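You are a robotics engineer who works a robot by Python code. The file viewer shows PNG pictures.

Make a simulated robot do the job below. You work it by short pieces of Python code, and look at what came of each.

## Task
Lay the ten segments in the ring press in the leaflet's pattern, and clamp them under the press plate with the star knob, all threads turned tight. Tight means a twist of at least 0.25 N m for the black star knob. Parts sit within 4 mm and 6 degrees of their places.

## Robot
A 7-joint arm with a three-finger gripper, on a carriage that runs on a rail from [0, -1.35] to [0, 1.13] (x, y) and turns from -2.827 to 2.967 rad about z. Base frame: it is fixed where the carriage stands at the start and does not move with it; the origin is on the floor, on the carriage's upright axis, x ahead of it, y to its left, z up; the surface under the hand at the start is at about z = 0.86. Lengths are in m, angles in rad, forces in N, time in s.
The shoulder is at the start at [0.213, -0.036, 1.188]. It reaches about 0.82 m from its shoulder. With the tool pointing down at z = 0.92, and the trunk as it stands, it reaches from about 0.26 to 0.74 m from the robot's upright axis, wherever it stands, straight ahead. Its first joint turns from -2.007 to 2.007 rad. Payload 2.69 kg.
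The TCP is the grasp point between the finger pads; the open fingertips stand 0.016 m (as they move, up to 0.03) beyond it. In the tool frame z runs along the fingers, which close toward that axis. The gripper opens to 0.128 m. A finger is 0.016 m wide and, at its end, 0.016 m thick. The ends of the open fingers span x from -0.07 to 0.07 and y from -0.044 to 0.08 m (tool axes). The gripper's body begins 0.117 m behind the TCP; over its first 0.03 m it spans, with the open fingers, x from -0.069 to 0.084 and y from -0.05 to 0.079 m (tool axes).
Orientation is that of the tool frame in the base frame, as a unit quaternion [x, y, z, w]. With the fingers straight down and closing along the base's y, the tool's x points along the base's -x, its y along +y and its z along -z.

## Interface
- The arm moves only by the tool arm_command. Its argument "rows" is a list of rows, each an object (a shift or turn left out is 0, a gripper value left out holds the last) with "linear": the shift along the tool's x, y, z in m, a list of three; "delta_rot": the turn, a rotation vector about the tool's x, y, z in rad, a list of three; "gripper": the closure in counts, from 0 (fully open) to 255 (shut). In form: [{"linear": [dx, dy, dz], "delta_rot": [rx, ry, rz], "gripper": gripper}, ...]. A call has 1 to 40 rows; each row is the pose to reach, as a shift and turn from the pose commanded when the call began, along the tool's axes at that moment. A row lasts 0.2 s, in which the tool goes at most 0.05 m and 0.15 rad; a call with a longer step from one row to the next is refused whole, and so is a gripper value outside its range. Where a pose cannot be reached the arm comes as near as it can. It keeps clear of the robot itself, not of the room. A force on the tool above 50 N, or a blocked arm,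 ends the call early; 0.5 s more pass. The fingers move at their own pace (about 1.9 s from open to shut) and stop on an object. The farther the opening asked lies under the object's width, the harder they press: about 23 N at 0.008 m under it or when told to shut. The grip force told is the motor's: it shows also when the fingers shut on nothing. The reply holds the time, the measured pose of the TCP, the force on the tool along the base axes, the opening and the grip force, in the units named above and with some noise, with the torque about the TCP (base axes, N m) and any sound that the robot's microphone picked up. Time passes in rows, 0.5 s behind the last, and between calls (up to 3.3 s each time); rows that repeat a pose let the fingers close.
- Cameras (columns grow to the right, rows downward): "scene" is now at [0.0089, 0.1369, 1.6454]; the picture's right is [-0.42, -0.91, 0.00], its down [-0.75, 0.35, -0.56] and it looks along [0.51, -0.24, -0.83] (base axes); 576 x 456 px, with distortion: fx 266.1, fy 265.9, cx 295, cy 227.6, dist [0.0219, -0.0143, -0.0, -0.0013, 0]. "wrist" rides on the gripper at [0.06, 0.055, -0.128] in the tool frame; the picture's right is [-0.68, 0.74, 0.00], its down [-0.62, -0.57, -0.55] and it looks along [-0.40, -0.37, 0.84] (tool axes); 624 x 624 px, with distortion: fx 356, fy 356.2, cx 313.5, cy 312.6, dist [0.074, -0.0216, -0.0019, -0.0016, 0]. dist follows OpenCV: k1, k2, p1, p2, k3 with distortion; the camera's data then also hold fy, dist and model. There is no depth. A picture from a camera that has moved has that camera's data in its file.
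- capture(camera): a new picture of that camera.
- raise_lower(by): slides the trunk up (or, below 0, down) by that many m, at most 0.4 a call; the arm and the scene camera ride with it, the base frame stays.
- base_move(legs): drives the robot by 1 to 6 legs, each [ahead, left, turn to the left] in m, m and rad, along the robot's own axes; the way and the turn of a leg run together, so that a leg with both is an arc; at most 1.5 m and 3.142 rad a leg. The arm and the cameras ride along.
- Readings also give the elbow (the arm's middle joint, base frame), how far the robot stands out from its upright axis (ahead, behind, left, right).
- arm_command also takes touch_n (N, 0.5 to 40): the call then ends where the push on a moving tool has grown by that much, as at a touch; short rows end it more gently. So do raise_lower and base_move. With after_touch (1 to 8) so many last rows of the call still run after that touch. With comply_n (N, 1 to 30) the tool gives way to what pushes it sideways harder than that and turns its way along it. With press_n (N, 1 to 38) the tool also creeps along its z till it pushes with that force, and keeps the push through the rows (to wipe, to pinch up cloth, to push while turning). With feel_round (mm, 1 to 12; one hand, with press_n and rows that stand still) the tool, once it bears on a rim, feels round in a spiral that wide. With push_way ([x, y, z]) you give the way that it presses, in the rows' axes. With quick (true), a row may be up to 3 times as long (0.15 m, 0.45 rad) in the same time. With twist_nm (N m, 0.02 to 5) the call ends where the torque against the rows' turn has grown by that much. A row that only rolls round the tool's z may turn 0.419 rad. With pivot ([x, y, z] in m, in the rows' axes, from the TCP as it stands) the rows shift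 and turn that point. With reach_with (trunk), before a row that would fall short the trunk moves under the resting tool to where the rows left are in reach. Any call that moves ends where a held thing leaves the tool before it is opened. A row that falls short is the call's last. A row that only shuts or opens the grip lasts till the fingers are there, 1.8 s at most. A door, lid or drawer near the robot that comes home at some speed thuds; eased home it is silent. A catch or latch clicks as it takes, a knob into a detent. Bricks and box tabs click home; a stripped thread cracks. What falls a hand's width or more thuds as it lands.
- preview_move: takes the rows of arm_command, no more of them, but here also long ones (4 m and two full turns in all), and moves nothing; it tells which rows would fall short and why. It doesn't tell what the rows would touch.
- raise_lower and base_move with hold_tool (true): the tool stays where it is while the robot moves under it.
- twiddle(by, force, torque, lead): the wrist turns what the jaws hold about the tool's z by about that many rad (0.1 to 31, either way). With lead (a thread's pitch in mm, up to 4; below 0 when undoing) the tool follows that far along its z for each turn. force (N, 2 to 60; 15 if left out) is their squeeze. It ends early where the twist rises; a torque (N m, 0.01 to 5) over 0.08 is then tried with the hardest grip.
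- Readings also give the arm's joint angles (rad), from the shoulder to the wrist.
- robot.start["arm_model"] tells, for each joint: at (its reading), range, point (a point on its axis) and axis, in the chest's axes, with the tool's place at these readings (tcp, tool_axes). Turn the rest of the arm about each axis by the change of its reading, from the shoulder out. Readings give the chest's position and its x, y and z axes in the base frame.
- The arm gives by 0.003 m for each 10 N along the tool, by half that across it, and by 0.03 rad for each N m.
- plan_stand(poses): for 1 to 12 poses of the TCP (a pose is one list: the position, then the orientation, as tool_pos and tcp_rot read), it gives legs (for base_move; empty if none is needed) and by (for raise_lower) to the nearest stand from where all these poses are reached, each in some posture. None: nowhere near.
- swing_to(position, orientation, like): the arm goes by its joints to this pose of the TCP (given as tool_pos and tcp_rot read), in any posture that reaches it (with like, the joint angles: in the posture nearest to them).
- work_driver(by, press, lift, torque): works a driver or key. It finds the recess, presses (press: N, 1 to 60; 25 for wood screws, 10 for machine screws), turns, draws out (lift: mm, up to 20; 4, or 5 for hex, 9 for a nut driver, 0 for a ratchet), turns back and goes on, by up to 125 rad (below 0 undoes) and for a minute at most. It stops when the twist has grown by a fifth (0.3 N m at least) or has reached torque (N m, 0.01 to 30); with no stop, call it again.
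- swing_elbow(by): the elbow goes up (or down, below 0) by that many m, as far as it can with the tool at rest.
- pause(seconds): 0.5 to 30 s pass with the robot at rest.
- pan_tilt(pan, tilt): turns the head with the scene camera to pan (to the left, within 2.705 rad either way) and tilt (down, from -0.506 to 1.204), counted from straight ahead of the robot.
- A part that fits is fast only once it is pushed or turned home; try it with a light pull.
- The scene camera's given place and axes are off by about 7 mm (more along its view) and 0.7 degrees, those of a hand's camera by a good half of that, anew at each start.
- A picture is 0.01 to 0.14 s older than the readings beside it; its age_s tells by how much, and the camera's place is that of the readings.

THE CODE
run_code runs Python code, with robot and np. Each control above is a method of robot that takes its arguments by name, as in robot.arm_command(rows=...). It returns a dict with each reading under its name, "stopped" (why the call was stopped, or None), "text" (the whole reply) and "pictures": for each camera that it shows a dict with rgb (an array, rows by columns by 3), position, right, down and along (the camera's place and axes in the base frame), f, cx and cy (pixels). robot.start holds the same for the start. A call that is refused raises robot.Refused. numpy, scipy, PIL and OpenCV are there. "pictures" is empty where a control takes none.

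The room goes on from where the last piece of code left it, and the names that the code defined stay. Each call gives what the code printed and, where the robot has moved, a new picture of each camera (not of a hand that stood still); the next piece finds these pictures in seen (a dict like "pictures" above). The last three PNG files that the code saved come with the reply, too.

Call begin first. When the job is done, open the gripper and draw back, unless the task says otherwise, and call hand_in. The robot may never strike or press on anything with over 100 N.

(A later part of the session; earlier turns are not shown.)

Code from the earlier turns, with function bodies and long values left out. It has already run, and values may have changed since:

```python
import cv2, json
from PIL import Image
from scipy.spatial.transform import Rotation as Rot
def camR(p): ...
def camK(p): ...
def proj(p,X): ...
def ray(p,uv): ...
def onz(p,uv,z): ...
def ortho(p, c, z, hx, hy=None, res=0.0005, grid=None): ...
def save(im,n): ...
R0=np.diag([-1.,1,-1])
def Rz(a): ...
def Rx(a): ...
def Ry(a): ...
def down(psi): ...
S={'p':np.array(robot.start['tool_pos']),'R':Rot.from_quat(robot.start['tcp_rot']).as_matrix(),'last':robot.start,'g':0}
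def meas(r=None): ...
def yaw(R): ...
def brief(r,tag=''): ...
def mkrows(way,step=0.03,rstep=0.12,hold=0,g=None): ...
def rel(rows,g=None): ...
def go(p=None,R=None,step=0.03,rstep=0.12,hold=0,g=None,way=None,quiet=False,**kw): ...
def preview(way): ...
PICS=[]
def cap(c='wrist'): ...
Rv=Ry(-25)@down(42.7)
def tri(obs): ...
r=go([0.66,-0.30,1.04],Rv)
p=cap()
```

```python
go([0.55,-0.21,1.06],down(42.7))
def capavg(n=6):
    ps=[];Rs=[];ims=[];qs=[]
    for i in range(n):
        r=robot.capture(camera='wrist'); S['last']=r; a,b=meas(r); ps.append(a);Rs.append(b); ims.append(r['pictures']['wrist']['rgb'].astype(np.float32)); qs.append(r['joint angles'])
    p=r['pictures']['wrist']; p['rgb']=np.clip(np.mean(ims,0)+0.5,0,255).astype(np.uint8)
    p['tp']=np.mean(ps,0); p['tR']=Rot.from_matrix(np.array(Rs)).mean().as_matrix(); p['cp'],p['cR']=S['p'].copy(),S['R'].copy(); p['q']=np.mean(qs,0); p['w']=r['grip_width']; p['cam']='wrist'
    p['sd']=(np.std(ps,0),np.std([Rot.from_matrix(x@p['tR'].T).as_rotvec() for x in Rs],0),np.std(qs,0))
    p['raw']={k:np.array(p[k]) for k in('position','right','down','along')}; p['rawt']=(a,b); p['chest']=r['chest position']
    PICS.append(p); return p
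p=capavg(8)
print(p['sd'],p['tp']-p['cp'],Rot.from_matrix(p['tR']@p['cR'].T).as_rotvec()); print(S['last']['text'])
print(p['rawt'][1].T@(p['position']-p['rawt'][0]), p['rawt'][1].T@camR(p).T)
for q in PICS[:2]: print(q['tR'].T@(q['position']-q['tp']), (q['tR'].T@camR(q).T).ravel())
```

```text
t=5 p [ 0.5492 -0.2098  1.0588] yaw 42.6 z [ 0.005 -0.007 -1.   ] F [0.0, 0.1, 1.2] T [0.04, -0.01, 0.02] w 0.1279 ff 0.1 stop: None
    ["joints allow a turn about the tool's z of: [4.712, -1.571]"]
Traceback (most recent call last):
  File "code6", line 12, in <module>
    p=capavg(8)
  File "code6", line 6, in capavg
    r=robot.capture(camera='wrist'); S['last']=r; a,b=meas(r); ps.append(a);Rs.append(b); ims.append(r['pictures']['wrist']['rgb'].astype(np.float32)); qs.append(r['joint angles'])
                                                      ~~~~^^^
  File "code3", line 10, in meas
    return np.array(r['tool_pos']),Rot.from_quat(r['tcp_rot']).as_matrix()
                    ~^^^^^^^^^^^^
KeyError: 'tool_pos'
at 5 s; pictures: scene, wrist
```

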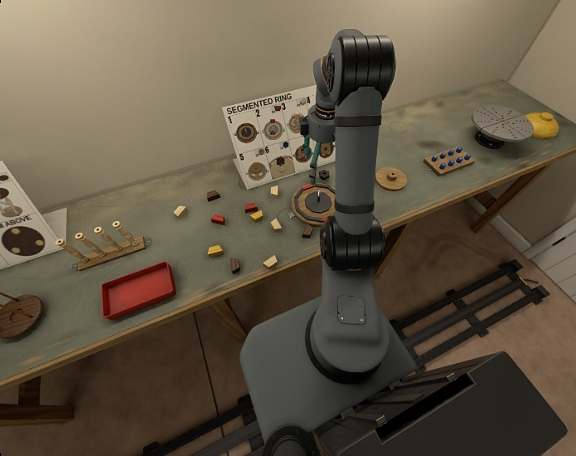

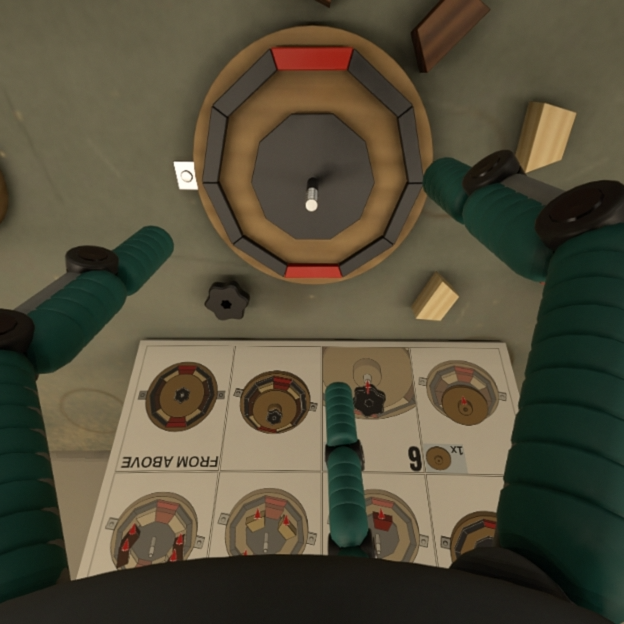

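```python
r=robot.capture(camera='wrist'); print({k:v for k,v in r.items() if k!='pictures'})
def capavg(n=4,nr=4):
    ps=[];Rs=[];ims=[];qs=[];cps=[];cRs=[]
    for i in range(nr):
        r=robot.pause(seconds=0.5); S['last']=r; a,b=meas(r); ps.append(a);Rs.append(b); qs.append(r['joint angles'])
    for i in range(n):
        p=robot.capture(camera='wrist')['pictures']['wrist']; ims.append(p['rgb'].astype(np.float32)); cps.append(p['position']); cRs.append(camR(p).T)
    p['rgb']=np.clip(np.mean(ims,0)+0.5,0,255).astype(np.uint8)
    p['tp']=np.mean(ps,0); p['tR']=Rot.from_matrix(np.array(Rs)).mean().as_matrix(); p['cp'],p['cR']=S['p'].copy(),S['R'].copy(); p['q']=np.mean(qs,0); p['w']=r['grip_width']; p['cam']='wrist'
    p['sd']=(np.std(ps,0),np.std([Rot.from_matrix(x@p['tR'].T).as_rotvec() for x in Rs],0),np.std(qs,0),np.std(cps,0),np.std(cRs,0).ravel())
    p['rp']=np.mean(cps,0); p['rR']=Rot.from_matrix(np.array(cRs)).mean().as_matrix(); p['chest']=r['chest position']
    PICS.append(p); return p
p=capavg(6,10)
print(p['sd'],p['tp']-p['cp'],Rot.from_matrix(p['tR']@p['cR'].T).as_rotvec()); print(S['last']['text'])
for q in PICS: print(q['tR'].T@(q['position']-q['tp']), (q['tR'].T@camR(q).T).ravel())
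```

```text
{'stopped': None, 'text': 'taken', 'taken': ''}
(array([0., 0., 0.]), array([0., 0., 0.]), array([0.    , 0.    , 0.    , 0.    , 0.    , 0.0006, 0.0005]), array([0., 0., 0.]), array([0., 0., 0., 0., 0., 0., 0., 0., 0.])) [-0.0007  0.0005 -0.0011] [-0.0056 -0.0022 -0.0024]
t: 10.4
tool_pos: [0.5493, -0.2095, 1.0589]
tcp_rot: [-0.363, 0.932, -0.003, 0.0]
wrist_force: [0.0, -0.7, -0.3]
mean force: [-0.24, -0.07, -0.12]
torque: [0.03, -0.01, 0.0]
grip_width: 0.1279
finger_force: 0.0
joint angles: [0.506, -0.148, 0.485, 1.7, -0.307, 1.117, -1.401]
elbow: [0.3547, -0.1331, 1.4451]
trunk travel left (down, up): [-0.825, 0.165]
robot x, y, heading: [-0.0014, 0.003, -0.006]
stands out: [0.637, 0.218, 1.34, 1.56]
chest position: [0.0005, 0.0, 1.208]
chest axes: [[1.0, 0.0, 0.0], [0.0, 1.0, 0.0], [0.0, 0.0, 1.0]]
head pan, tilt: [-0.433, 0.974]
[ 0.0579  0.0549 -0.1293] [-0.6762 -0.6141 -0.4069  0.7367 -0.5655 -0.371  -0.0022 -0.5506  0.8348]
[ 0.0584  0.0552 -0.1286] [-0.6742 -0.6186 -0.4037  0.7386 -0.5627 -0.3713  0.0026 -0.5484  0.8362]
[ 0.0588  0.0537 -0.1306] [-0.6759 -0.6161 -0.4043  0.737  -0.5665 -0.3687 -0.002  -0.5472  0.837 ]
at 10 s; pictures: scene, wrist
```

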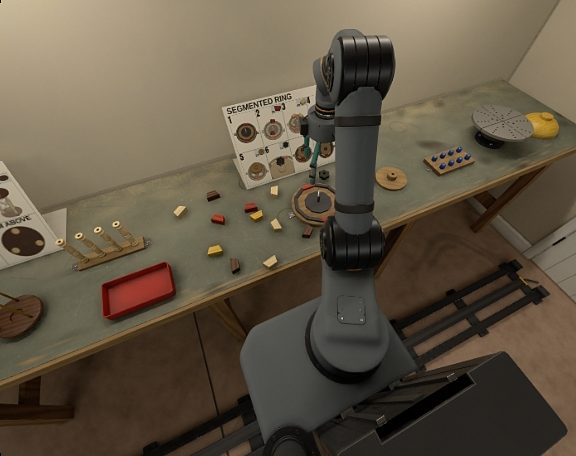

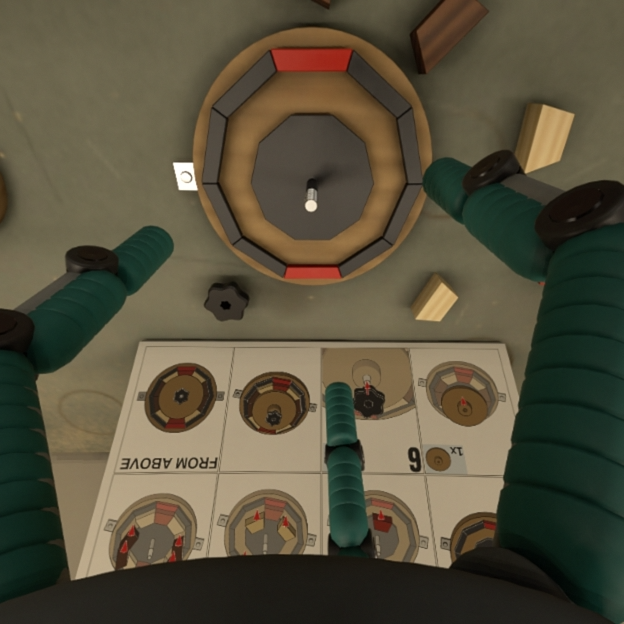

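```python
def cap(n=2,settle=0.5):
    if settle: S['last']=robot.pause(seconds=settle)
    ims=[]
    for i in range(n):
        p=robot.capture(camera='wrist')['pictures']['wrist']; ims.append(p['rgb'].astype(np.float32))
    p['rgb']=np.clip(np.mean(ims,0)+0.5,0,255).astype(np.uint8)
    r=S['last']; p['tp'],p['tR']=meas(r); p['cp'],p['cR']=S['p'].copy(),S['R'].copy(); p['q']=np.array(r['joint angles']); p['w']=r['grip_width']; p['cam']='wrist'; p['chest']=r['chest position']
    p['rp']=np.array(p['position']); p['rR']=camR(p).T
    PICS.append(p); return p
CAL=[PICS[-1]]
C0=np.array([0.546,-0.21])
def viewdir(psi): a=np.radians(psi-42.7); return np.array([np.cos(a),np.sin(a)])
for psi,z,off in [(110,1.05,0.0),(0,1.03,0.0),(-47,1.06,0.02),(-95,1.02,0.0),(-137,1.06,0.01),(-180,1.03,0.0),(-215,1.05,0.0)]:
    c=C0-off*viewdir(psi)
    r=go([c[0],c[1],z],down(psi)); print(r['joint angles'])
    if r['stopped']: break
    CAL.append(cap())
save(np.vstack([np.hstack([q['rgb'] for q in CAL[:4]]),np.hstack([q['rgb'] for q in CAL[4:8]])]),'cal.png')
```

```text
t=13 p [ 0.5479 -0.2084  1.0493] yaw 110.1 z [-0.002  0.001 -1.   ] F [-1.0, -0.4, 0.7] T [-0.04, 0.04, -0.01] w 0.1279 ff 0.1 stop: None
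    ["joints allow a turn about the tool's z of: [5.934, -0.524]"]
[0.646, -0.34, 0.513, 1.7, -0.293, 1.089, -2.524]
 t=17 p [ 0.5469 -0.2082  1.0298] yaw -0.3 z [ 0.002  0.002 -1.   ] F [0.1, 0.0, -0.6] T [0.01, -0.03, 0.02] w 0.1279 ff 0.0 stop: None
    ["joints allow a turn about the tool's z of: [4.014, -2.443]"]
[0.412, -0.01, 0.527, 1.773, -0.258, 0.981, -0.658]
 t=19 p [ 0.5447 -0.1864  1.0588] yaw -47.3 z [ 0.002  0.005 -1.   ] F [-0.6, -0.2, 0.3] T [0.02, -0.05, -0.01] w 0.1279 ff 0.1 stop: None
    ["joints allow a turn about the tool's z of: [3.142, -3.316]"]
[0.278, 0.133, 0.456, 1.756, -0.29, 1.091, 0.117]
 t=21 p [ 0.5475 -0.2075  1.0193] yaw -95.1 z [ 0.006  0.003 -1.   ] F [0.4, 0.3, 0.8] T [0.03, -0.03, 0.01] w 0.1279 ff 0.1 stop: None
    ["joints allow a turn about the tool's z of: [2.269, -4.189]"]
[0.18, 0.321, 0.56, 1.759, -0.246, 0.955, 0.902]
 t=24 p [ 0.5567 -0.2083  1.0602] yaw -137.2 z [ 0.001 -0.002 -1.   ] F [1.1, -0.1, 0.7] T [0.0, 0.03, 0.0] w 0.1279 ff 0.0 stop: None
    ["joints allow a turn about the tool's z of: [1.571, -4.712]"]
[0.099, 0.415, 0.536, 1.609, -0.319, 1.171, 1.559]
 t=26 p [ 0.5457 -0.2086  1.029 ] yaw 179.8 z [-0.002  0.002 -1.   ] F [0.0, 0.1, -0.1] T [-0.02, 0.01, -0.01] w 0.1279 ff 0.1 stop: None
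    ["joints allow a turn about the tool's z of: [0.873, -5.585]"]
[-0.023, 0.597, 0.588, 1.656, -0.281, 1.052, 2.288]
 t=28 p [ 0.5468 -0.209   1.0494] yaw 144.7 z [ 0.005  0.003 -1.   ] F [0.6, -0.7, 0.7] T [-0.02, 0.03, -0.06] w 0.1279 ff 0.1 stop: None
    ["joints allow a turn about the tool's z of: [0.175, -6.109]"]
[-0.089, 0.686, 0.571, 1.593, -0.305, 1.145, 2.848]
at 28 s; pictures: scene, wrist
```

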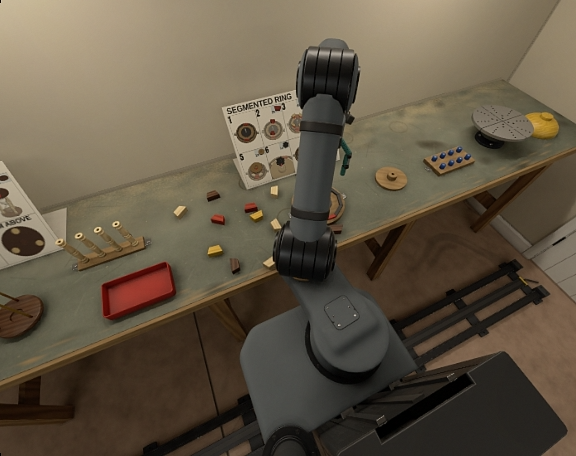

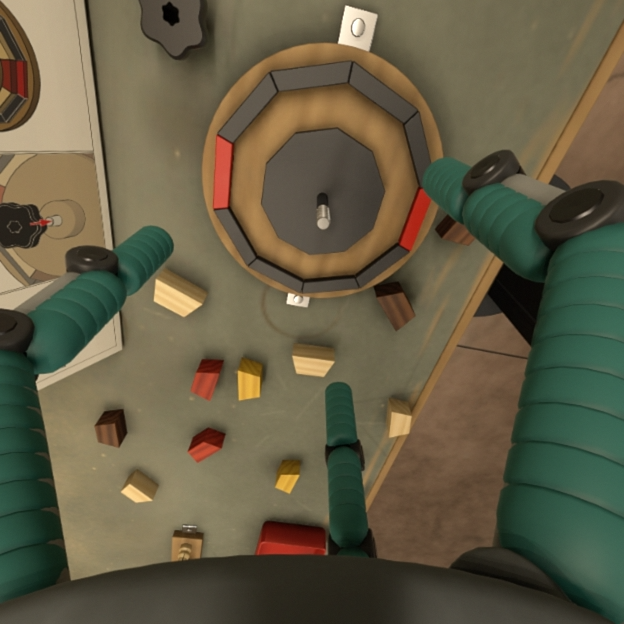

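View /workdir/runs/start0/cal.png

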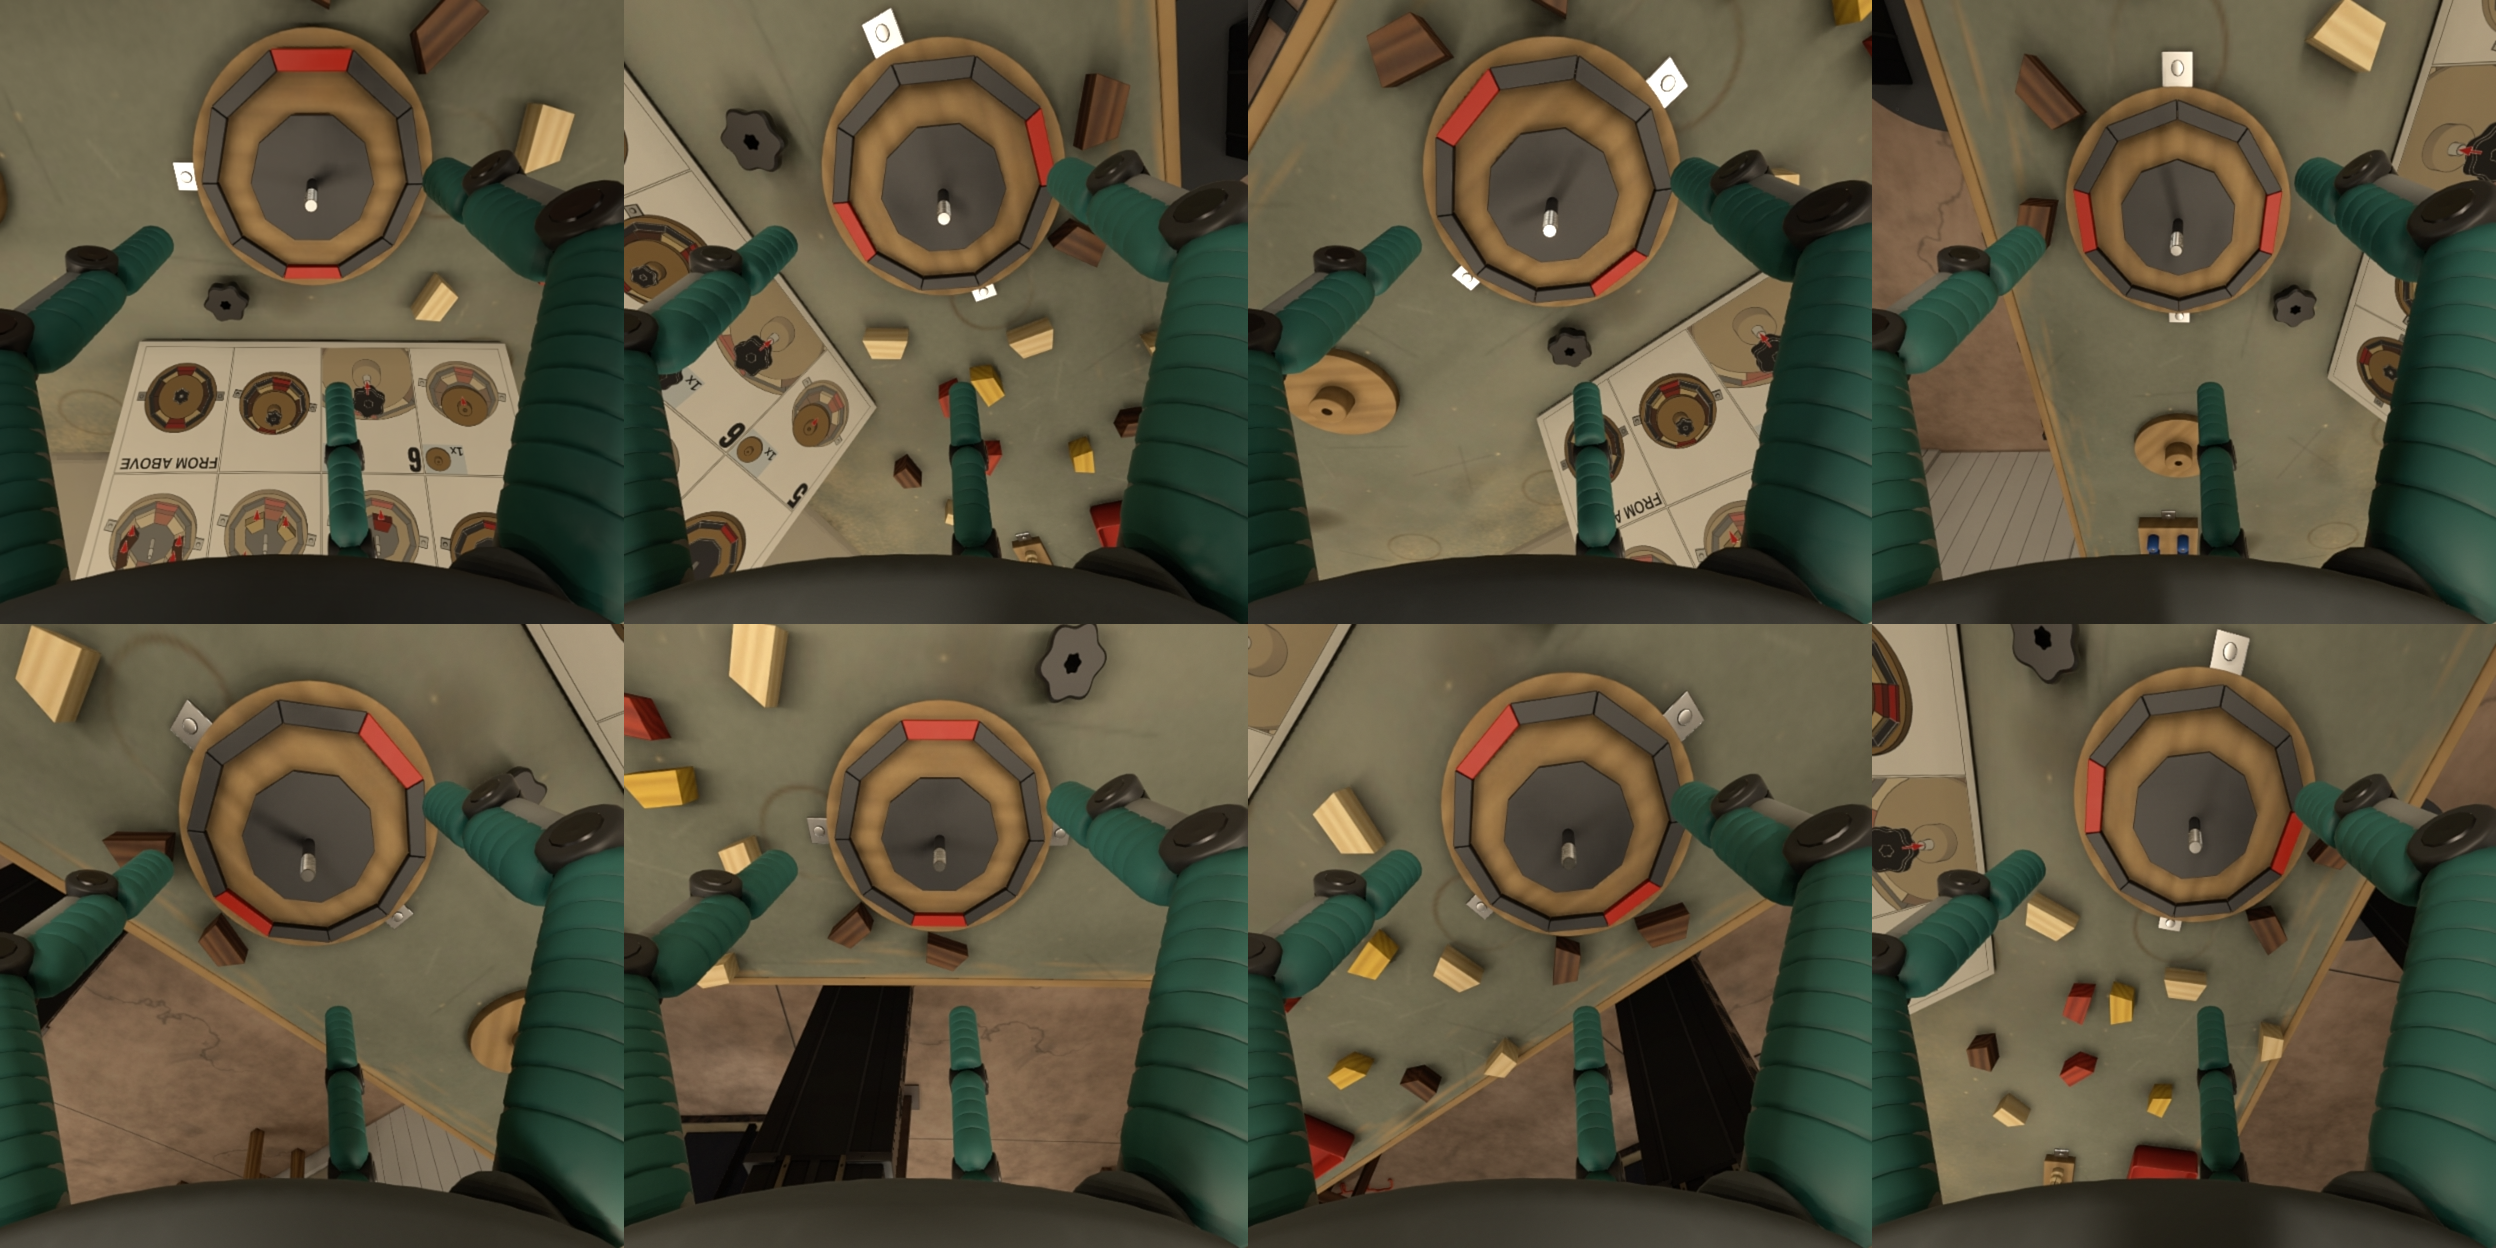

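```python
for q in CAL: print(q['tR'].T@(q['position']-q['tp']), q['cR'].T@(q['position']-q['cp']), Rot.from_matrix(q['tR'].T@q['rR']).as_rotvec(),Rot.from_matrix(q['cR'].T@q['rR']).as_rotvec(),q['chest'])
ims=[ortho(q,C0,0.885,0.11,0.11,0.0005,0.05) for q in CAL]
save(np.vstack([np.hstack(ims[:4]),np.hstack(ims[4:])]),'o1.png')
```

```text
[ 0.0588  0.0537 -0.1306] [ 0.0586  0.0554 -0.1293] [-0.2948 -0.6646  2.2347] [-0.2889 -0.6703  2.2348] [0.0005, 0.0, 1.208]
[ 0.0597  0.0546 -0.1283] [ 0.0584  0.052  -0.1279] [-0.2938 -0.6704  2.2334] [-0.296  -0.6674  2.2338] [0.0006, 0.0, 1.208]
[ 0.0595  0.0543 -0.1287] [ 0.0586  0.0564 -0.1284] [-0.2951 -0.6636  2.2329] [-0.2968 -0.6652  2.2348] [0.0005, 0.0, 1.208]
[ 0.057   0.0553 -0.129 ] [ 0.0596  0.0566 -0.128 ] [-0.2933 -0.6657  2.2328] [-0.29   -0.6616  2.237 ] [0.0005, 0.0, 1.208]
[ 0.0601  0.0549 -0.1296] [ 0.0625  0.0555 -0.1294] [-0.2919 -0.666   2.2346] [-0.2924 -0.6603  2.2353] [0.0004, 0.0, 1.208]
[ 0.0597  0.0549 -0.1289] [ 0.0612  0.0547 -0.1285] [-0.2928 -0.6643  2.2376] [-0.2913 -0.669   2.2347] [0.0005, 0.0, 1.208]
[ 0.0599  0.0538 -0.1303] [ 0.06    0.0529 -0.1288] [-0.2962 -0.6658  2.2335] [-0.2959 -0.6719  2.2338] [0.0004, 0.0, 1.208]
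[ 0.0596  0.053  -0.1285] [ 0.0593  0.0523 -0.1277] [-0.2937 -0.6688  2.2329] [-0.2875 -0.6737  2.2337] [0.0005, 0.0, 1.208]
at 28 s; pictures: o1.png
```

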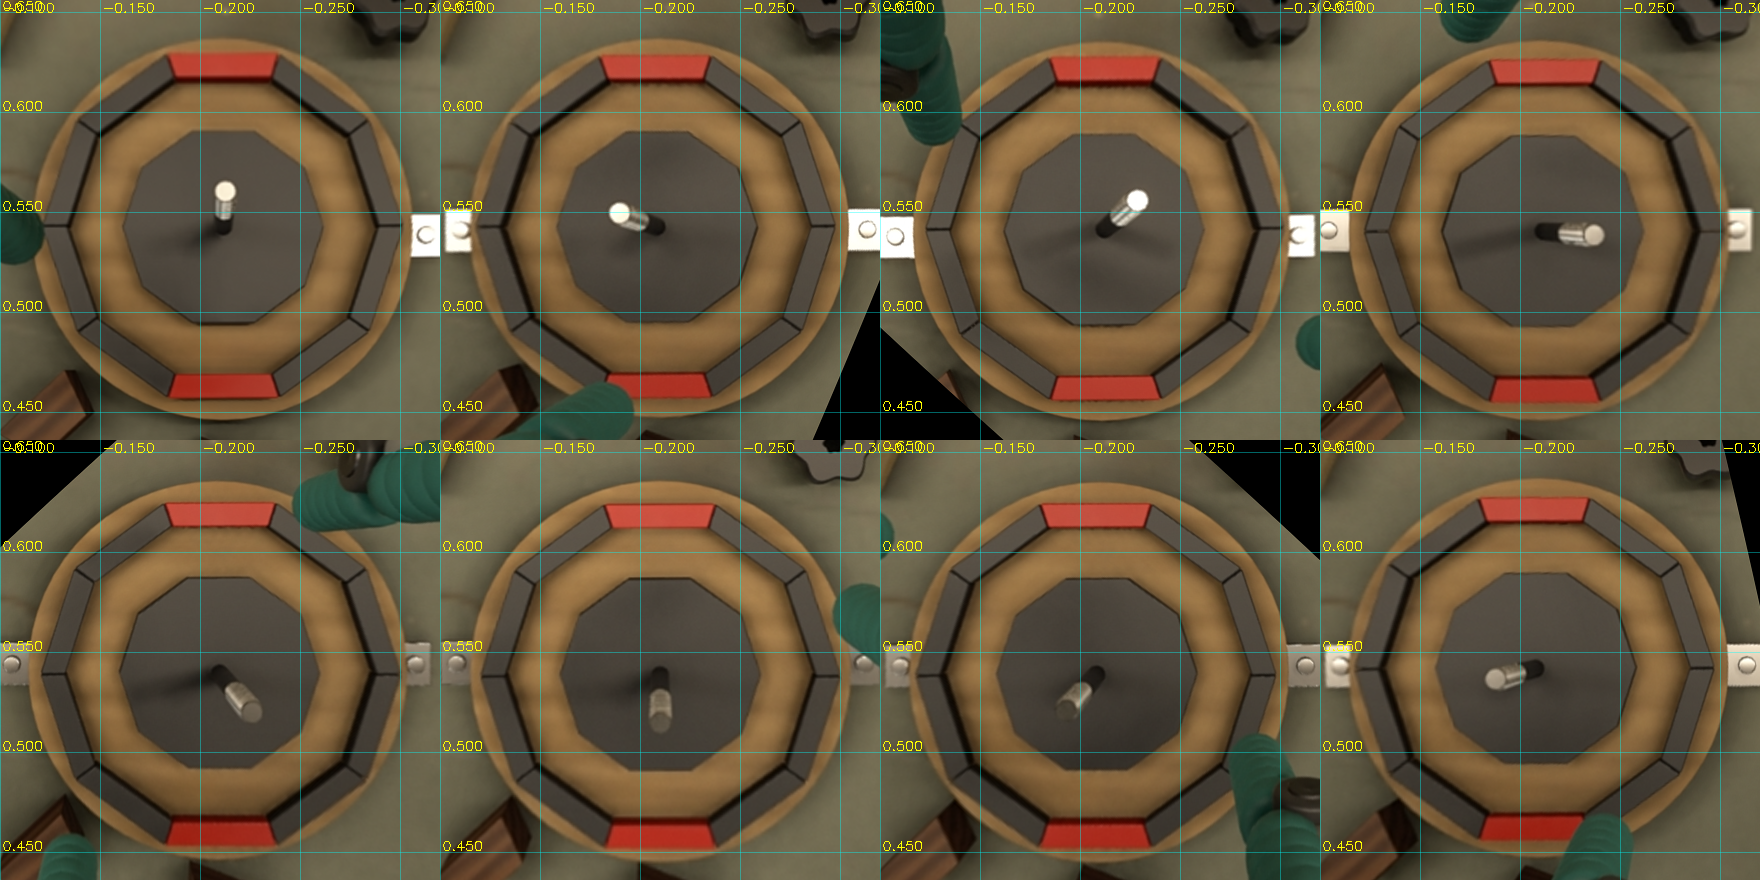

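```python
from scipy.optimize import least_squares
from scipy.ndimage import map_coordinates, gaussian_filter, gaussian_filter1d
MOUNT=np.zeros(6)
def withpose(p,m=None,extra=None,src='rep'):
    m=MOUNT if m is None else m
    if src=='rep': P,R=p['rp'],p['rR']
    else: P,R=p['tp']+p['tR']@CAMT,p['tR']@CAMR
    U,_,V=np.linalg.svd(R); R=U@V
    P=P+R@m[:3]; R=R@Rot.from_rotvec(m[3:6]).as_matrix()
    if extra is not None:
        P=P+extra[:3]; R=Rot.from_rotvec(extra[3:6]).as_matrix()@R
    q=dict(p); q['position']=P; q['right'],q['down'],q['along']=R.T; return q
CAMT=np.mean([q['tR'].T@(q['rp']-q['tp']) for q in CAL],0); CAMR=Rot.from_matrix(np.array([q['tR'].T@q['rR'] for q in CAL])).mean().as_matrix()
def greenmask(p):
    im=p['rgb'].astype(float); m=(im[...,1]>im[...,0]*1.25+3)
    return cv2.dilate(cv2.morphologyEx(m.astype(np.uint8),cv2.MORPH_OPEN,np.ones((3,3))),np.ones((9,9)))>0
def findedge(img,uv,nrm,w,sign,sig=0.7):
    ts=np.arange(-w-1.5,w+1.51,0.25)
    P=uv[:,None,:]+ts[None,:,None]*nrm[:,None,:]
    tan=np.stack([-nrm[:,1],nrm[:,0]],1)
    v=np.mean([map_coordinates(img,[(P+k*tan[:,None,:])[...,1],(P+k*tan[:,None,:])[...,0]],order=1,mode='nearest') for k in(-1,0,1)],0)
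    g=gaussian_filter1d(v,sig*4,axis=1,order=1,mode='nearest')*4
    g=np.abs(g) if sign is None else g*np.reshape(sign,(-1,1))
    g[:,:5]=-1e9; g[:,-5:]=-1e9
    i=g.argmax(1); k=np.arange(len(i)); a,b,c=g[k,i-1],g[k,i],g[k,i+1]
    ok=(a>-1e8)&(c>-1e8)
    d=np.where(ok,0.5*(a-c)/np.minimum(a-2*b+c,-1e-9),0)
    return ts[i]+d*0.25,np.where(ok,b,0)
T18=np.tan(np.radians(18))
FR=np.linspace(-0.75,0.75,7)
def pressedges(x,campos,vis=None):
    cx,cy,th,ao,ai,ac,zf,zc,zb=x
    P=[];Tn=[];N=[];V=[]; j=0
    for a,zt,s in((ao,zf,1),(ai,zf,-1),(ac,zc,1)):
        for k in range(10):
            an=th+k*np.pi/5; n=np.array([np.cos(an),np.sin(an),0]); t=np.array([-n[1],n[0],0])
            m=np.array([cx,cy,0])+a*n
            facing=(np.dot(campos-m,s*n)>0) if vis is None else vis[j]; j+=1
            V.append(facing); m[2]=zb if facing else zt
            P.append(m+FR[:,None]*a*T18*t); Tn.append(np.tile(t,(len(FR),1))); N.append(np.tile(s*n,(len(FR),1)))
    return np.vstack(P),np.vstack(Tn),np.vstack(N),V
def imnormals(q,P,Tn,N):
    uv=proj(q,P); t=proj(q,P+1e-4*Tn)-uv; t/=np.linalg.norm(t,axis=1,keepdims=True)+1e-12
    n=np.stack([-t[:,1],t[:,0]],1); s=np.sign(((proj(q,P+1e-4*N)-uv)*n).sum(1)); return uv,n*s[:,None]
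def inside(uv,m):
    ok=(uv[:,0]>4)&(uv[:,0]<619)&(uv[:,1]>4)&(uv[:,1]<619)
    i=np.clip(np.round(uv).astype(int),0,623); return ok&~m[i[:,1],i[:,0]]
def pressobs(p,q,x,w):
    P,Tn,N,V=pressedges(x,q['position']); uv,n=imnormals(q,P,Tn,N)
    d,g=findedge(p['rgb'][...,1].astype(float),uv,n,w,np.ones(len(uv)))
    ok=(g>4)&inside(uv,greenmask(p))
    return uv+d[:,None]*n,n,ok,V
def pressres(q,x,o):
    uv,n,ok,V=o; P=pressedges(x,q['position'],V)[0]
    return ((proj(q,P)-uv)*n).sum(1)[ok]
# per-view alignment first
PX=np.array([0.5405,-0.208,0.0,0.0855,0.0735,0.0478,0.888,0.883,0.880])
OB=[]
for p in CAL:
    e=np.zeros(6)
    for w in(7,5,3,2.5):
        q=withpose(p,extra=e); o=pressobs(p,q,PX,w)
        s=least_squares(lambda e:np.r_[pressres(withpose(p,extra=e),PX,o),e[3:]*300],e,loss='soft_l1',f_scale=0.5,x_scale=1e-3); e=s.x
    OB.append(o); print(e,o[2].sum(),np.std(s.fun))
for src in('rep','tool'):
    f=lambda v:np.concatenate([pressres(withpose(p,v[:6],src=src),v[6:],o) for p,o in zip(CAL,OB)]+[v[:3]/0.01,v[3:6]/0.02])
    s=least_squares(f,np.r_[np.zeros(6),PX],loss='soft_l1',f_scale=0.5,x_scale=1e-3)
    print(src,s.x,np.std(s.fun),np.median(np.abs(s.fun)))
    print(np.sqrt(np.diag(np.linalg.inv(s.jac.T@s.jac)))*0.5)
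    if src=='rep': sol=s.x
```

```text
[-0.0016  0.0036 -0.0008 -0.0007  0.0017 -0.0006] 209 0.6647579947297474
[-0.0024  0.0004  0.0004 -0.0015 -0.0003 -0.0008] 203 0.5277807155321701
[-0.0008  0.0042  0.0006 -0.0003  0.001  -0.0015] 207 0.636646959244931
[ 0.      0.0032 -0.0002  0.0007  0.0008 -0.0002] 205 0.5706106986128527
[ 0.001   0.0016  0.0004  0.0008  0.0001 -0.0006] 206 0.6372156116292339
[ 0.0016  0.0018 -0.0005  0.0005 -0.     -0.0004] 210 0.5116114642911271
[ 0.0012  0.0001 -0.0004 -0.0001 -0.001  -0.0004] 204 0.5972965680820306
[-0.0016 -0.0003  0.0003 -0.0011 -0.0004 -0.0009] 204 0.5415909680297456
rep [ 0.0075  0.0792 -0.1216  0.0092 -0.0314  0.0288  0.5405 -0.2099 -0.0373  0.0871  0.0742  0.0491  1.0263  1.0239  1.0206] 0.631050380272616 0.2753679649060947
[0.0003 0.0033 0.0049 0.001  0.0014 0.0028 0.     0.     0.0032 0.0002 0.0002 0.0001 0.0062 0.0062 0.0062]
tool [-0.0009  0.0623 -0.1069 -0.0008  0.0157 -0.0329  0.5398 -0.211   0.0386  0.0901  0.0768  0.0509  0.9958  0.993   0.99  ] 0.816518423108779 0.4931265164099019
[0.0004 0.0035 0.0052 0.0012 0.0016 0.0034 0.     0.     0.0038 0.0003 0.0003 0.0002 0.0065 0.0065 0.0065]
at 28 s; pictures: none, as the robot has not moved
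```

```python
CC=np.array([0.54,-0.209,0.885])
def tiltR(psi,tilt,roll=0):
    # tilt>0: the camera's view comes nearer to straight down
    a=psi-42.7
    return Rz(a)@Ry(tilt)@Rx(roll)@down(42.7)
def lookpose(X,R,dist,uv=(313,200)):
    d=np.array([(uv[0]-313.5)/356,(uv[1]-312.6)/356,1]); d/=np.linalg.norm(d)
    return np.asarray(X)-R@CAMR@d*dist-R@CAMT
views=[(-137,20,0,0.33,(313,200)),(-137,-20,0,0.30,(313,150)),(-47,25,0,0.33,(280,260)),(-47,-20,0,0.33,(313,130)),(20,0,20,0.33,(313,180)),(42.7,0,-20,0.33,(300,180)),(42.7,0,0,0.42,(130,110)),(42.7,0,0,0.42,(480,70)),(42.7,0,0,0.27,(313,170))]
W=[]
for psi,t,ro,d,uv in views:
    R=tiltR(psi,t,ro); P=lookpose(CC,R,d,uv); W.append((P,R)); print(P,R[:,2])
```

```text
[ 0.4838 -0.2095  1.0651] [ 0.342   0.0018 -0.9397]
[ 0.5642 -0.2092  1.0543] [-0.342  -0.0018 -0.9397]
[ 0.5703 -0.228   1.0625] [-0.0022  0.4226 -0.9063]
[ 0.5402 -0.1837  1.0875] [ 0.0018 -0.342  -0.9397]
[ 0.5214 -0.2723  1.066 ] [ 0.132   0.3155 -0.9397]
[ 0.5473 -0.1324  1.0618] [ 0.     -0.342  -0.9397]
[ 0.5959 -0.0374  1.1384] [ 0.  0. -1.]
[ 0.628  -0.3604  1.1473] [ 0.  0. -1.]
[ 0.567  -0.2087  1.0204] [ 0.  0. -1.]
at 28 s; pictures: none, as the robot has not moved
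```

```python
go([0.55,-0.21,1.08],down(-150))
CAL2=[]
for P,R in W:
    print(preview([(P,R)]))
    r=go(P,R); print(r['joint angles'])
    if r['stopped']: break
    CAL2.append(cap())
ims=[cv2.resize(q['rgb'],(500,500)) for q in CAL2]
while len(ims)<9: ims.append(ims[0]*0)
save(np.vstack([np.hstack(ims[i:i+3]) for i in(0,3,6)]),'cal.png')
```

```text
t=31 p [ 0.5496 -0.209   1.0799] yaw -149.7 z [ 0.001 -0.002 -1.   ] F [-0.6, -1.1, 0.5] T [-0.02, 0.01, -0.01] w 0.1279 ff 0.0 stop: None
    ["joints allow a turn about the tool's z of: [1.396, -5.061]"]
every row is in reach
 t=32 p [ 0.4836 -0.2096  1.063 ] yaw -137.3 z [ 0.347 -0.002 -0.938] F [0.3, -0.2, -0.5] T [0.06, 0.01, 0.02] w 0.1279 ff 0.1 stop: None
    ["joints allow a turn about the tool's z of: [2.094, -4.887]"]
[0.159, 0.663, 0.152, 2.314, 0.415, 0.574, 0.953]
every row is in reach
 t=34 p [ 0.5641 -0.2085  1.0546] yaw -137.2 z [-0.342 -0.001 -0.94 ] F [0.7, 0.2, -0.1] T [0.01, -0.02, 0.0] w 0.1279 ff 0.0 stop: None
    ["joints allow a turn about the tool's z of: [2.443, -4.363]"]
[0.216, 0.155, 0.904, 0.995, -0.742, 1.911, 1.429]
every row is in reach
 t=38 p [ 0.5708 -0.2266  1.0629] yaw -47.0 z [-0.004  0.427 -0.904] F [0.7, -0.8, 0.2] T [0.0, -0.03, -0.02] w 0.1279 ff 0.2 stop: None
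    ["joints allow a turn about the tool's z of: [3.665, -2.618]"]
[0.564, 0.042, 0.82, 1.169, -0.164, 1.714, -0.412]
every row is in reach
 t=40 p [ 0.5408 -0.1818  1.0869] yaw -47.1 z [ 0.005 -0.339 -0.941] F [-0.7, -0.8, 0.0] T [0.03, 0.03, 0.02] w 0.1279 ff 0.0 stop: None
    ["joints allow a turn about the tool's z of: [2.618, -3.665]"]
[0.098, 0.12, 0.333, 1.909, -0.721, 1.016, 0.62]
every row is in reach
 t=44 p [ 0.5215 -0.2712  1.066 ] yaw 20.1 z [ 0.127  0.321 -0.939] F [-0.5, 0.1, -0.8] T [-0.01, 0.01, 0.0] w 0.1279 ff 0.1 stop: None
    ["joints allow a turn about the tool's z of: [4.712, -1.571]"]
[0.859, -0.216, 0.592, 1.555, 0.009, 1.319, -1.553]
every row is in reach
 t=46 p [ 0.5473 -0.13    1.0614] yaw 42.9 z [ 0.003 -0.348 -0.938] F [0.1, 0.2, 0.6] T [-0.02, 0.0, 0.0] w 0.1279 ff 0.1 stop: None
    ["joints allow a turn about the tool's z of: [3.84, -2.269]"]
[0.342, -0.4, 0.407, 1.918, -0.742, 1.04, -0.661]
every row is in reach
 t=48 p [ 0.596  -0.0343  1.137 ] yaw 42.9 z [-0.002 -0.001 -1.   ] F [-0.1, 0.1, 0.0] T [0.04, 0.02, 0.01] w 0.1279 ff 0.1 stop: None
    ["joints allow a turn about the tool's z of: [4.363, -1.92]"]
[0.3, -0.33, 0.44, 1.431, -0.44, 1.511, -1.159]
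would fall short: row 1 (row 1: the arm is stretched; short by 0.059 m and 0.0 rad; the last pose is in reach with the trunk moved by 0.15 m; with reach_with the robot looks for a place from which the rows are in reach)
!! t=51 p [ 0.6231 -0.3001  1.1424] yaw 42.5 z [ 0.011 -0.    -1.   ] F [0.0, 0.1, -0.2] T [0.03, -0.01, 0.02] w 0.1279 ff 0.0 stop: None
    ['out of reach, approached as far as the arm can: row 10 (row 10: the arm is stretched; short by 0.031 m and 0.017 rad)', "joints allow a turn about the tool's z of: [5.236, -1.047]"]
[0.496, -0.005, 1.089, 0.134, -0.949, 2.461, -2.182]
every row is in reach
 t=54 p [ 0.5667 -0.2065  1.0213] yaw 42.7 z [ 0.006 -0.004 -1.   ] F [-0.7, -0.8, -0.3] T [0.03, -0.02, -0.01] w 0.1279 ff 0.1 stop: None
    ["joints allow a turn about the tool's z of: [4.538, -1.571]"]
[1.635, -1.541, 1.395, 0.08, -0.689, 2.044, -1.525]
at 54 s; pictures: scene, wrist, cal.png
```

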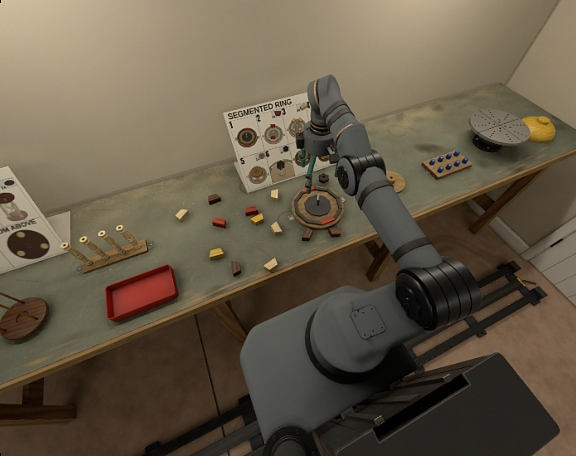

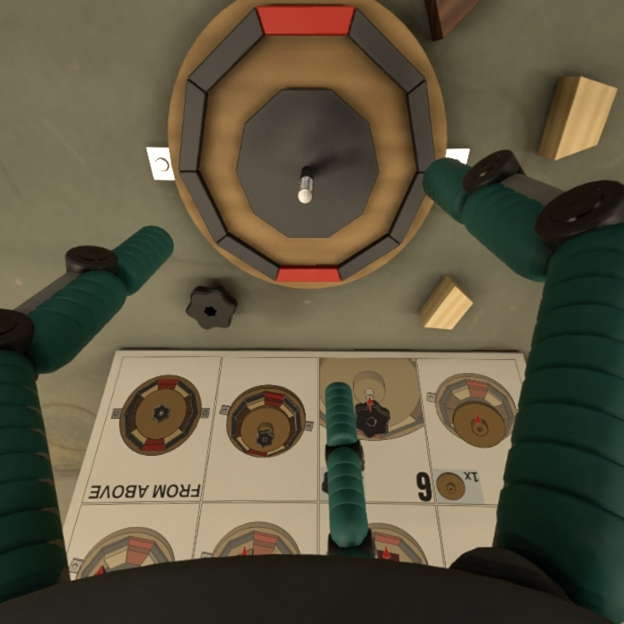

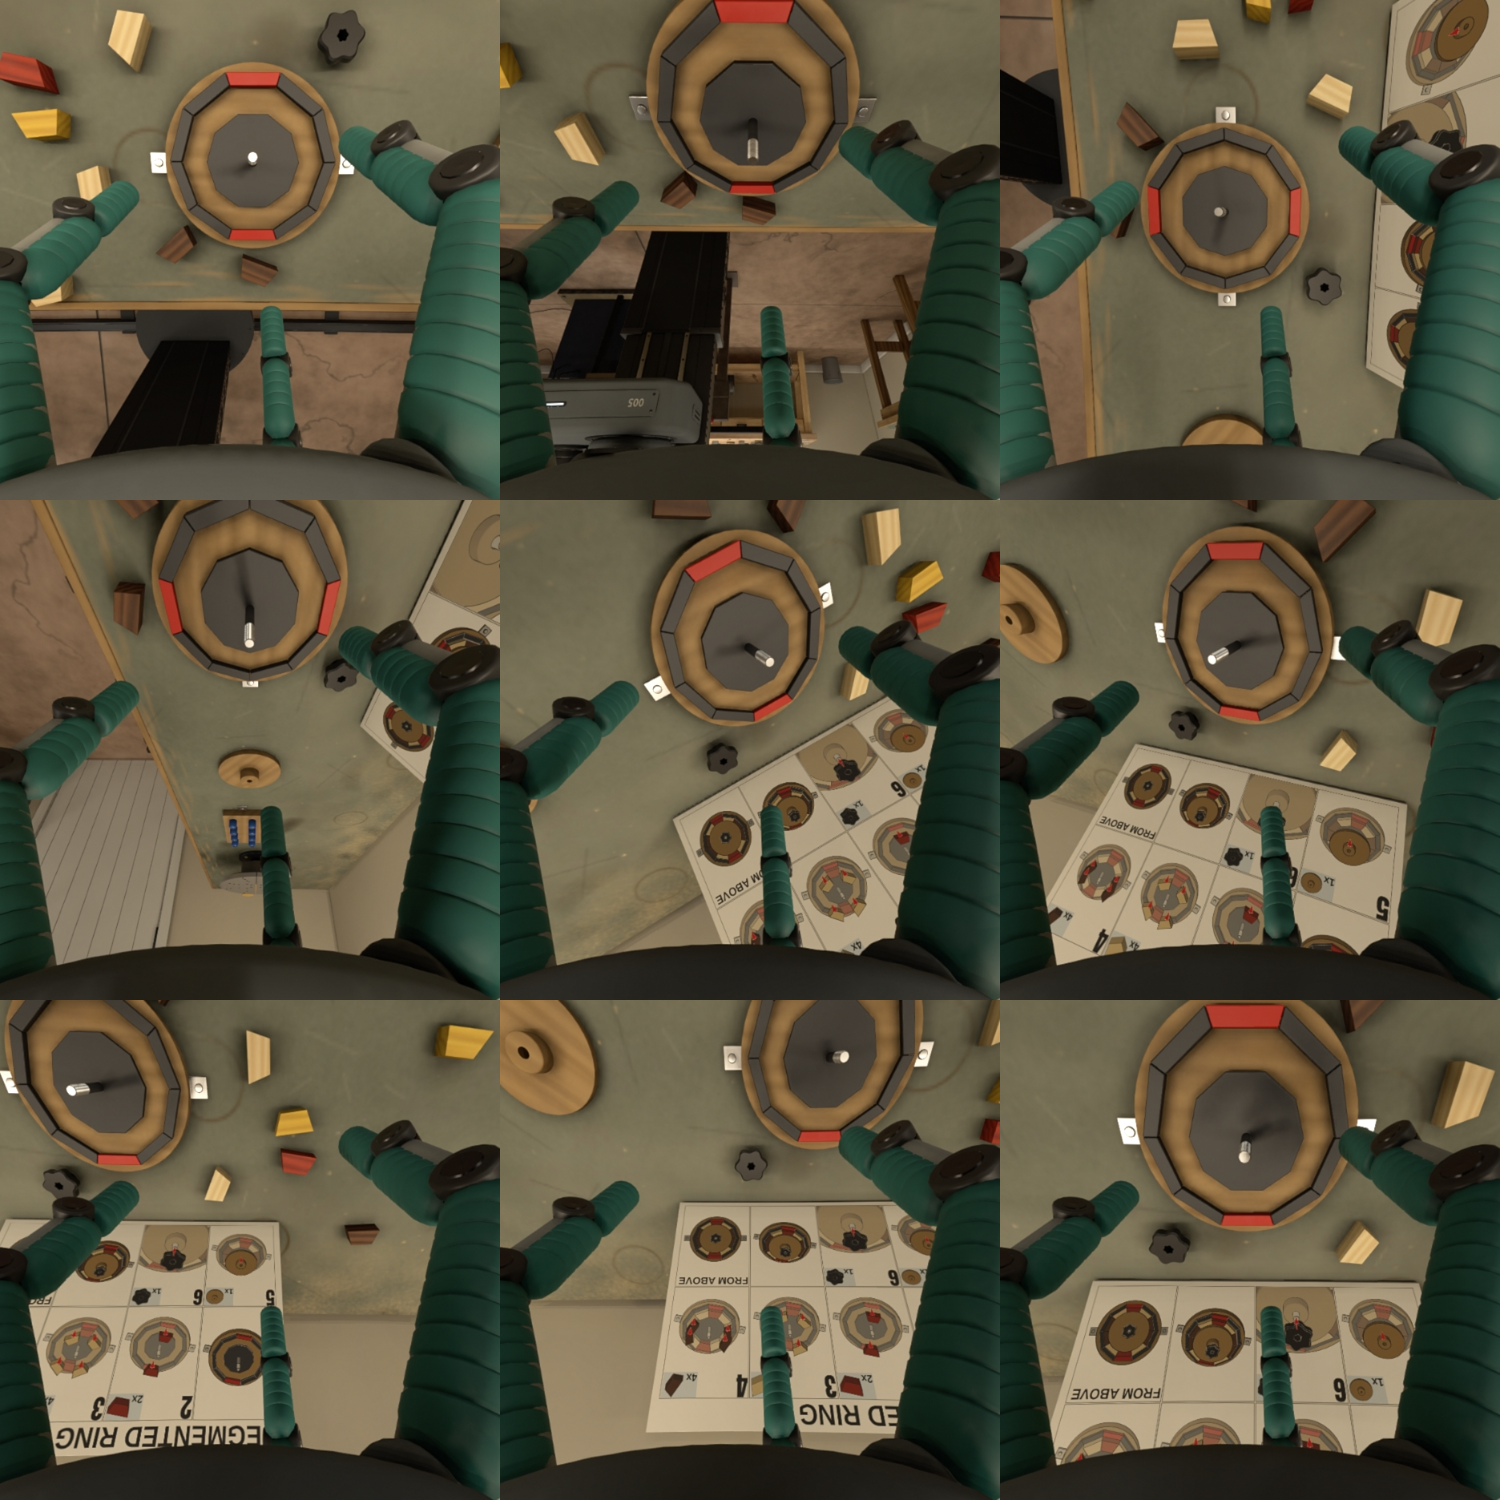

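```python
print(S['last']['text'])
ALL=CAL+CAL2
PX=np.array([0.5405,-0.2099,0.0,0.0865,0.0738,0.0486,0.888,0.8855,0.882])
def perview(p,x,ws=(9,7,5,3,2.5),m=None):
    e=np.zeros(6)
    for w in ws:
        q=withpose(p,m,extra=e); o=pressobs(p,q,x,w)
        s=least_squares(lambda e:np.r_[pressres(withpose(p,m,extra=e),x,o),e[3:]*300,e[:3]*100],e,loss='soft_l1',f_scale=0.5,x_scale=1e-3); e=s.x
    return e,o,s
OB=[]
for p in ALL:
    e,o,s=perview(p,PX); OB.append(o); print(e,o[2].sum(),np.std(s.fun))
for src in('rep','tool'):
    f=lambda v:np.concatenate([pressres(withpose(p,v[:6],src=src),v[6:],o) for p,o in zip(ALL,OB)]+[v[:3]/0.005,v[3:6]/0.01])
    s=least_squares(f,np.r_[np.zeros(6),PX],loss='soft_l1',f_scale=0.5,x_scale=1e-3)
    print(src,s.x,np.std(s.fun),np.median(np.abs(s.fun)))
    print(np.sqrt(np.diag(np.linalg.inv(s.jac.T@s.jac)))*0.5)
    if src=='rep': sol=s.x
```

```text
t: 54.3
tool_pos: [0.5669, -0.2065, 1.0213]
tcp_rot: [-0.364, 0.931, -0.003, 0.002]
wrist_force: [1.0, -0.2, 0.1]
mean force: [-0.11, 0.15, -0.32]
torque: [0.03, -0.03, 0.01]
grip_width: 0.1279
finger_force: 0.0
joint angles: [1.634, -1.539, 1.393, 0.082, -0.689, 2.046, -1.527]
elbow: [0.3379, -0.1834, 1.2435]
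trunk travel left (down, up): [-0.845, 0.145]
robot x, y, heading: [-0.0014, 0.003, -0.006]
stands out: [0.654, 0.219, 1.34, 1.56]
chest position: [-0.0003, -0.0004, 1.2284]
chest axes: [[1.0, 0.0, 0.0001], [0.0, 1.0, 0.0], [-0.0001, 0.0, 1.0]]
head pan, tilt: [-0.433, 0.974]
[-0.002   0.0018  0.003  -0.0009  0.0024 -0.0008] 209 0.4021149470205213
[-0.0027 -0.0021  0.0042 -0.0015 -0.0004 -0.0013] 203 0.21100905491236904
[-0.0009  0.003   0.0041 -0.0008  0.0021 -0.0026] 207 0.30992821658952335
[ 0.0003  0.0021  0.0039  0.0012  0.0013 -0.0005] 203 0.21072201714706995
[ 0.0016 -0.0009  0.0043  0.0046  0.     -0.0011] 206 0.2696935449728761
[ 0.0024 -0.0003  0.0036  0.0009 -0.0007 -0.0006] 210 0.1737007221667505
[ 0.0015 -0.0022  0.0035 -0.0004 -0.0021 -0.0004] 204 0.23713443396150446
[-0.0015 -0.0027  0.0043 -0.0018 -0.0005 -0.0015] 204 0.215018381817816
[ 0.0009 -0.0013  0.0035  0.0004 -0.001  -0.0001] 210 0.2891242997740669
[ 0.0031 -0.0007  0.004   0.0027 -0.0054 -0.0006] 201 0.2754105972634814
[-0.0009 -0.0004  0.0044  0.0006  0.0005  0.0001] 210 0.2399057952270277
[ 0.0012  0.003   0.0033  0.0054  0.0012 -0.0012] 200 0.2588412523246602
[-0.0018 -0.      0.0045  0.0012  0.0033 -0.0005] 209 0.4777535566119025
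[-0.003   0.0027  0.0032 -0.0076  0.0023 -0.0012] 208 0.4708383860475383
[-0.0017 -0.002   0.0032 -0.0061  0.0084 -0.0013] 185 0.35114917674153473
[-0.0051  0.0006  0.0007 -0.0001  0.0006 -0.0003] 147 0.2119356689531778
[-0.0022  0.0009  0.0039 -0.0018  0.0035 -0.0012] 207 0.42701272750266905
rep [ 0.0046  0.0028 -0.01    0.0049 -0.0115 -0.0047  0.5407 -0.2098  0.0015  0.0885  0.0754  0.0499  0.887   0.8846  0.881 ] 0.7691446804754973 0.5264826605723402
[0.0001 0.0002 0.0001 0.0005 0.0004 0.0003 0.     0.     0.001  0.     0.     0.     0.0001 0.0001 0.0001]
tool [ 0.0024 -0.0005 -0.0123 -0.0045 -0.0036 -0.0048  0.5399 -0.2105  0.0047  0.0893  0.0762  0.0504  0.885   0.8822  0.8789] 0.7974432730940718 0.5078373732634531
[0.0001 0.0002 0.0001 0.0005 0.0004 0.0003 0.     0.     0.0009 0.     0.     0.     0.0001 0.0001 0.0001]
at 54 s; pictures: none, as the robot has not moved
```

```python
AM=robot.start['arm_model']
def fk(q,chest):
    P=np.array(AM['tcp'],float); R=np.array(AM['tool_axes'],float).T
    for i in range(6,-1,-1):
        ax=np.array(AM['axis'][i]); ax/=np.linalg.norm(ax); Q=Rot.from_rotvec(ax*(q[i]-AM['at'][i])).as_matrix(); pt=np.array(AM['point'][i])
        P=pt+Q@(P-pt); R=Q@R
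    return P+np.array(chest),R
for p in ALL:
    P,R=fk(p['q'],p['chest']); Rc=p['rR']@CAMR.T; Pc=p['rp']-Rc@CAMT
    print('tool-fk',(p['tp']-P)*1e3,Rot.from_matrix(p['tR']@R.T).as_rotvec()*1e3,' cam-fk',(Pc-P)*1e3,Rot.from_matrix(Rc@R.T).as_rotvec()*1e3)
```

```text
tool-fk [-0.9513 -0.5785 -1.24  ] [-1.257  -0.19    0.9477]  cam-fk [-0.2945 -0.5486  0.0253] [-0.0716  0.7002  0.9053]
tool-fk [ 0.4339  0.476  -0.4099] [-0.8573  2.9421  0.3625]  cam-fk [ 0.6204  0.303  -1.1287] [ 1.4708  0.5484 -0.2554]
tool-fk [ 0.3098 -0.6452  0.6742] [-0.9747 -2.3228 -1.3394]  cam-fk [ 0.2297 -0.3308  0.0378] [ 0.7595 -2.1079  0.5949]
tool-fk [-1.6605  1.8948 -0.5739] [ 0.0671 -0.3194 -0.9266]  cam-fk [ 0.6736  0.9423 -0.7907] [0.468  0.3844 0.2794]
tool-fk [ 0.4987  0.8058 -0.0192] [-1.2341  1.3555  2.0906]  cam-fk [1.0798 1.8205 0.2635] [0.2598 1.6353 1.4099]
tool-fk [-1.2891 -0.4839 -0.0274] [2.7216 3.8697 0.9956]  cam-fk [-0.3294 -0.4627 -0.5754] [ 2.1192  1.7289 -1.976 ]
tool-fk [-0.4182 -0.2008 -0.467 ] [ 2.128  -1.4345 -3.2679]  cam-fk [0.0196 0.1922 0.6632] [ 1.3802 -0.0029 -2.4027]
tool-fk [-0.0598 -0.723  -0.2371] [-0.1079 -1.8518 -0.8418]  cam-fk [ 1.0555  0.4113 -0.7939] [ 2.0423 -2.5511 -0.5166]
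tool-fk [-0.4478  0.5739  0.124 ] [ 0.8017  1.8156 -2.3116]  cam-fk [0.9309 1.5395 0.1116] [ 1.8564  0.0225 -1.701 ]
tool-fk [-0.4594 -0.1266  1.1771] [ 0.6211 -0.1632  2.6977]  cam-fk [-0.2322  0.072  -0.4021] [-0.3924  0.3287 -1.661 ]
tool-fk [-0.864  -0.0839  0.3627] [-0.4963 -0.453  -3.4627]  cam-fk [ 0.6105  1.2006 -0.9807] [-1.4819  0.8214 -0.8174]
tool-fk [-0.3023  0.8155 -0.4806] [1.4299 0.9581 1.996 ]  cam-fk [ 0.1582  0.6581 -0.7746] [-1.1469  1.0314 -0.667 ]
tool-fk [-1.0679  0.0387 -0.6122] [ 2.345   3.2643 -1.4836]  cam-fk [-0.2266  1.7291 -1.6333] [ 1.0203  1.2533 -0.315 ]
tool-fk [0.8739 0.9987 0.0185] [-1.37   -0.403   3.7276]  cam-fk [ 0.9604  0.593  -0.6857] [ 0.5069 -1.1412  1.0791]
tool-fk [-1.246   1.0411 -0.6932] [-0.6279  0.6049 -1.1738]  cam-fk [-0.0078  1.7396  0.0084] [-0.439  -0.1131  1.5669]
tool-fk [ 0.654  -0.6157 -2.0737] [ 0.8979 -0.2362 -0.2171]  cam-fk [ 0.7227  2.1104 -0.37  ] [ 1.2106 -0.984  -2.16  ]
tool-fk [ 1.1871  0.334  -0.5904] [-1.6185 -3.3316  0.3171]  cam-fk [ 1.0822  1.4503 -0.0184] [-1.003  -1.3189 -0.1761]
at 54 s; pictures: none, as the robot has not moved
```

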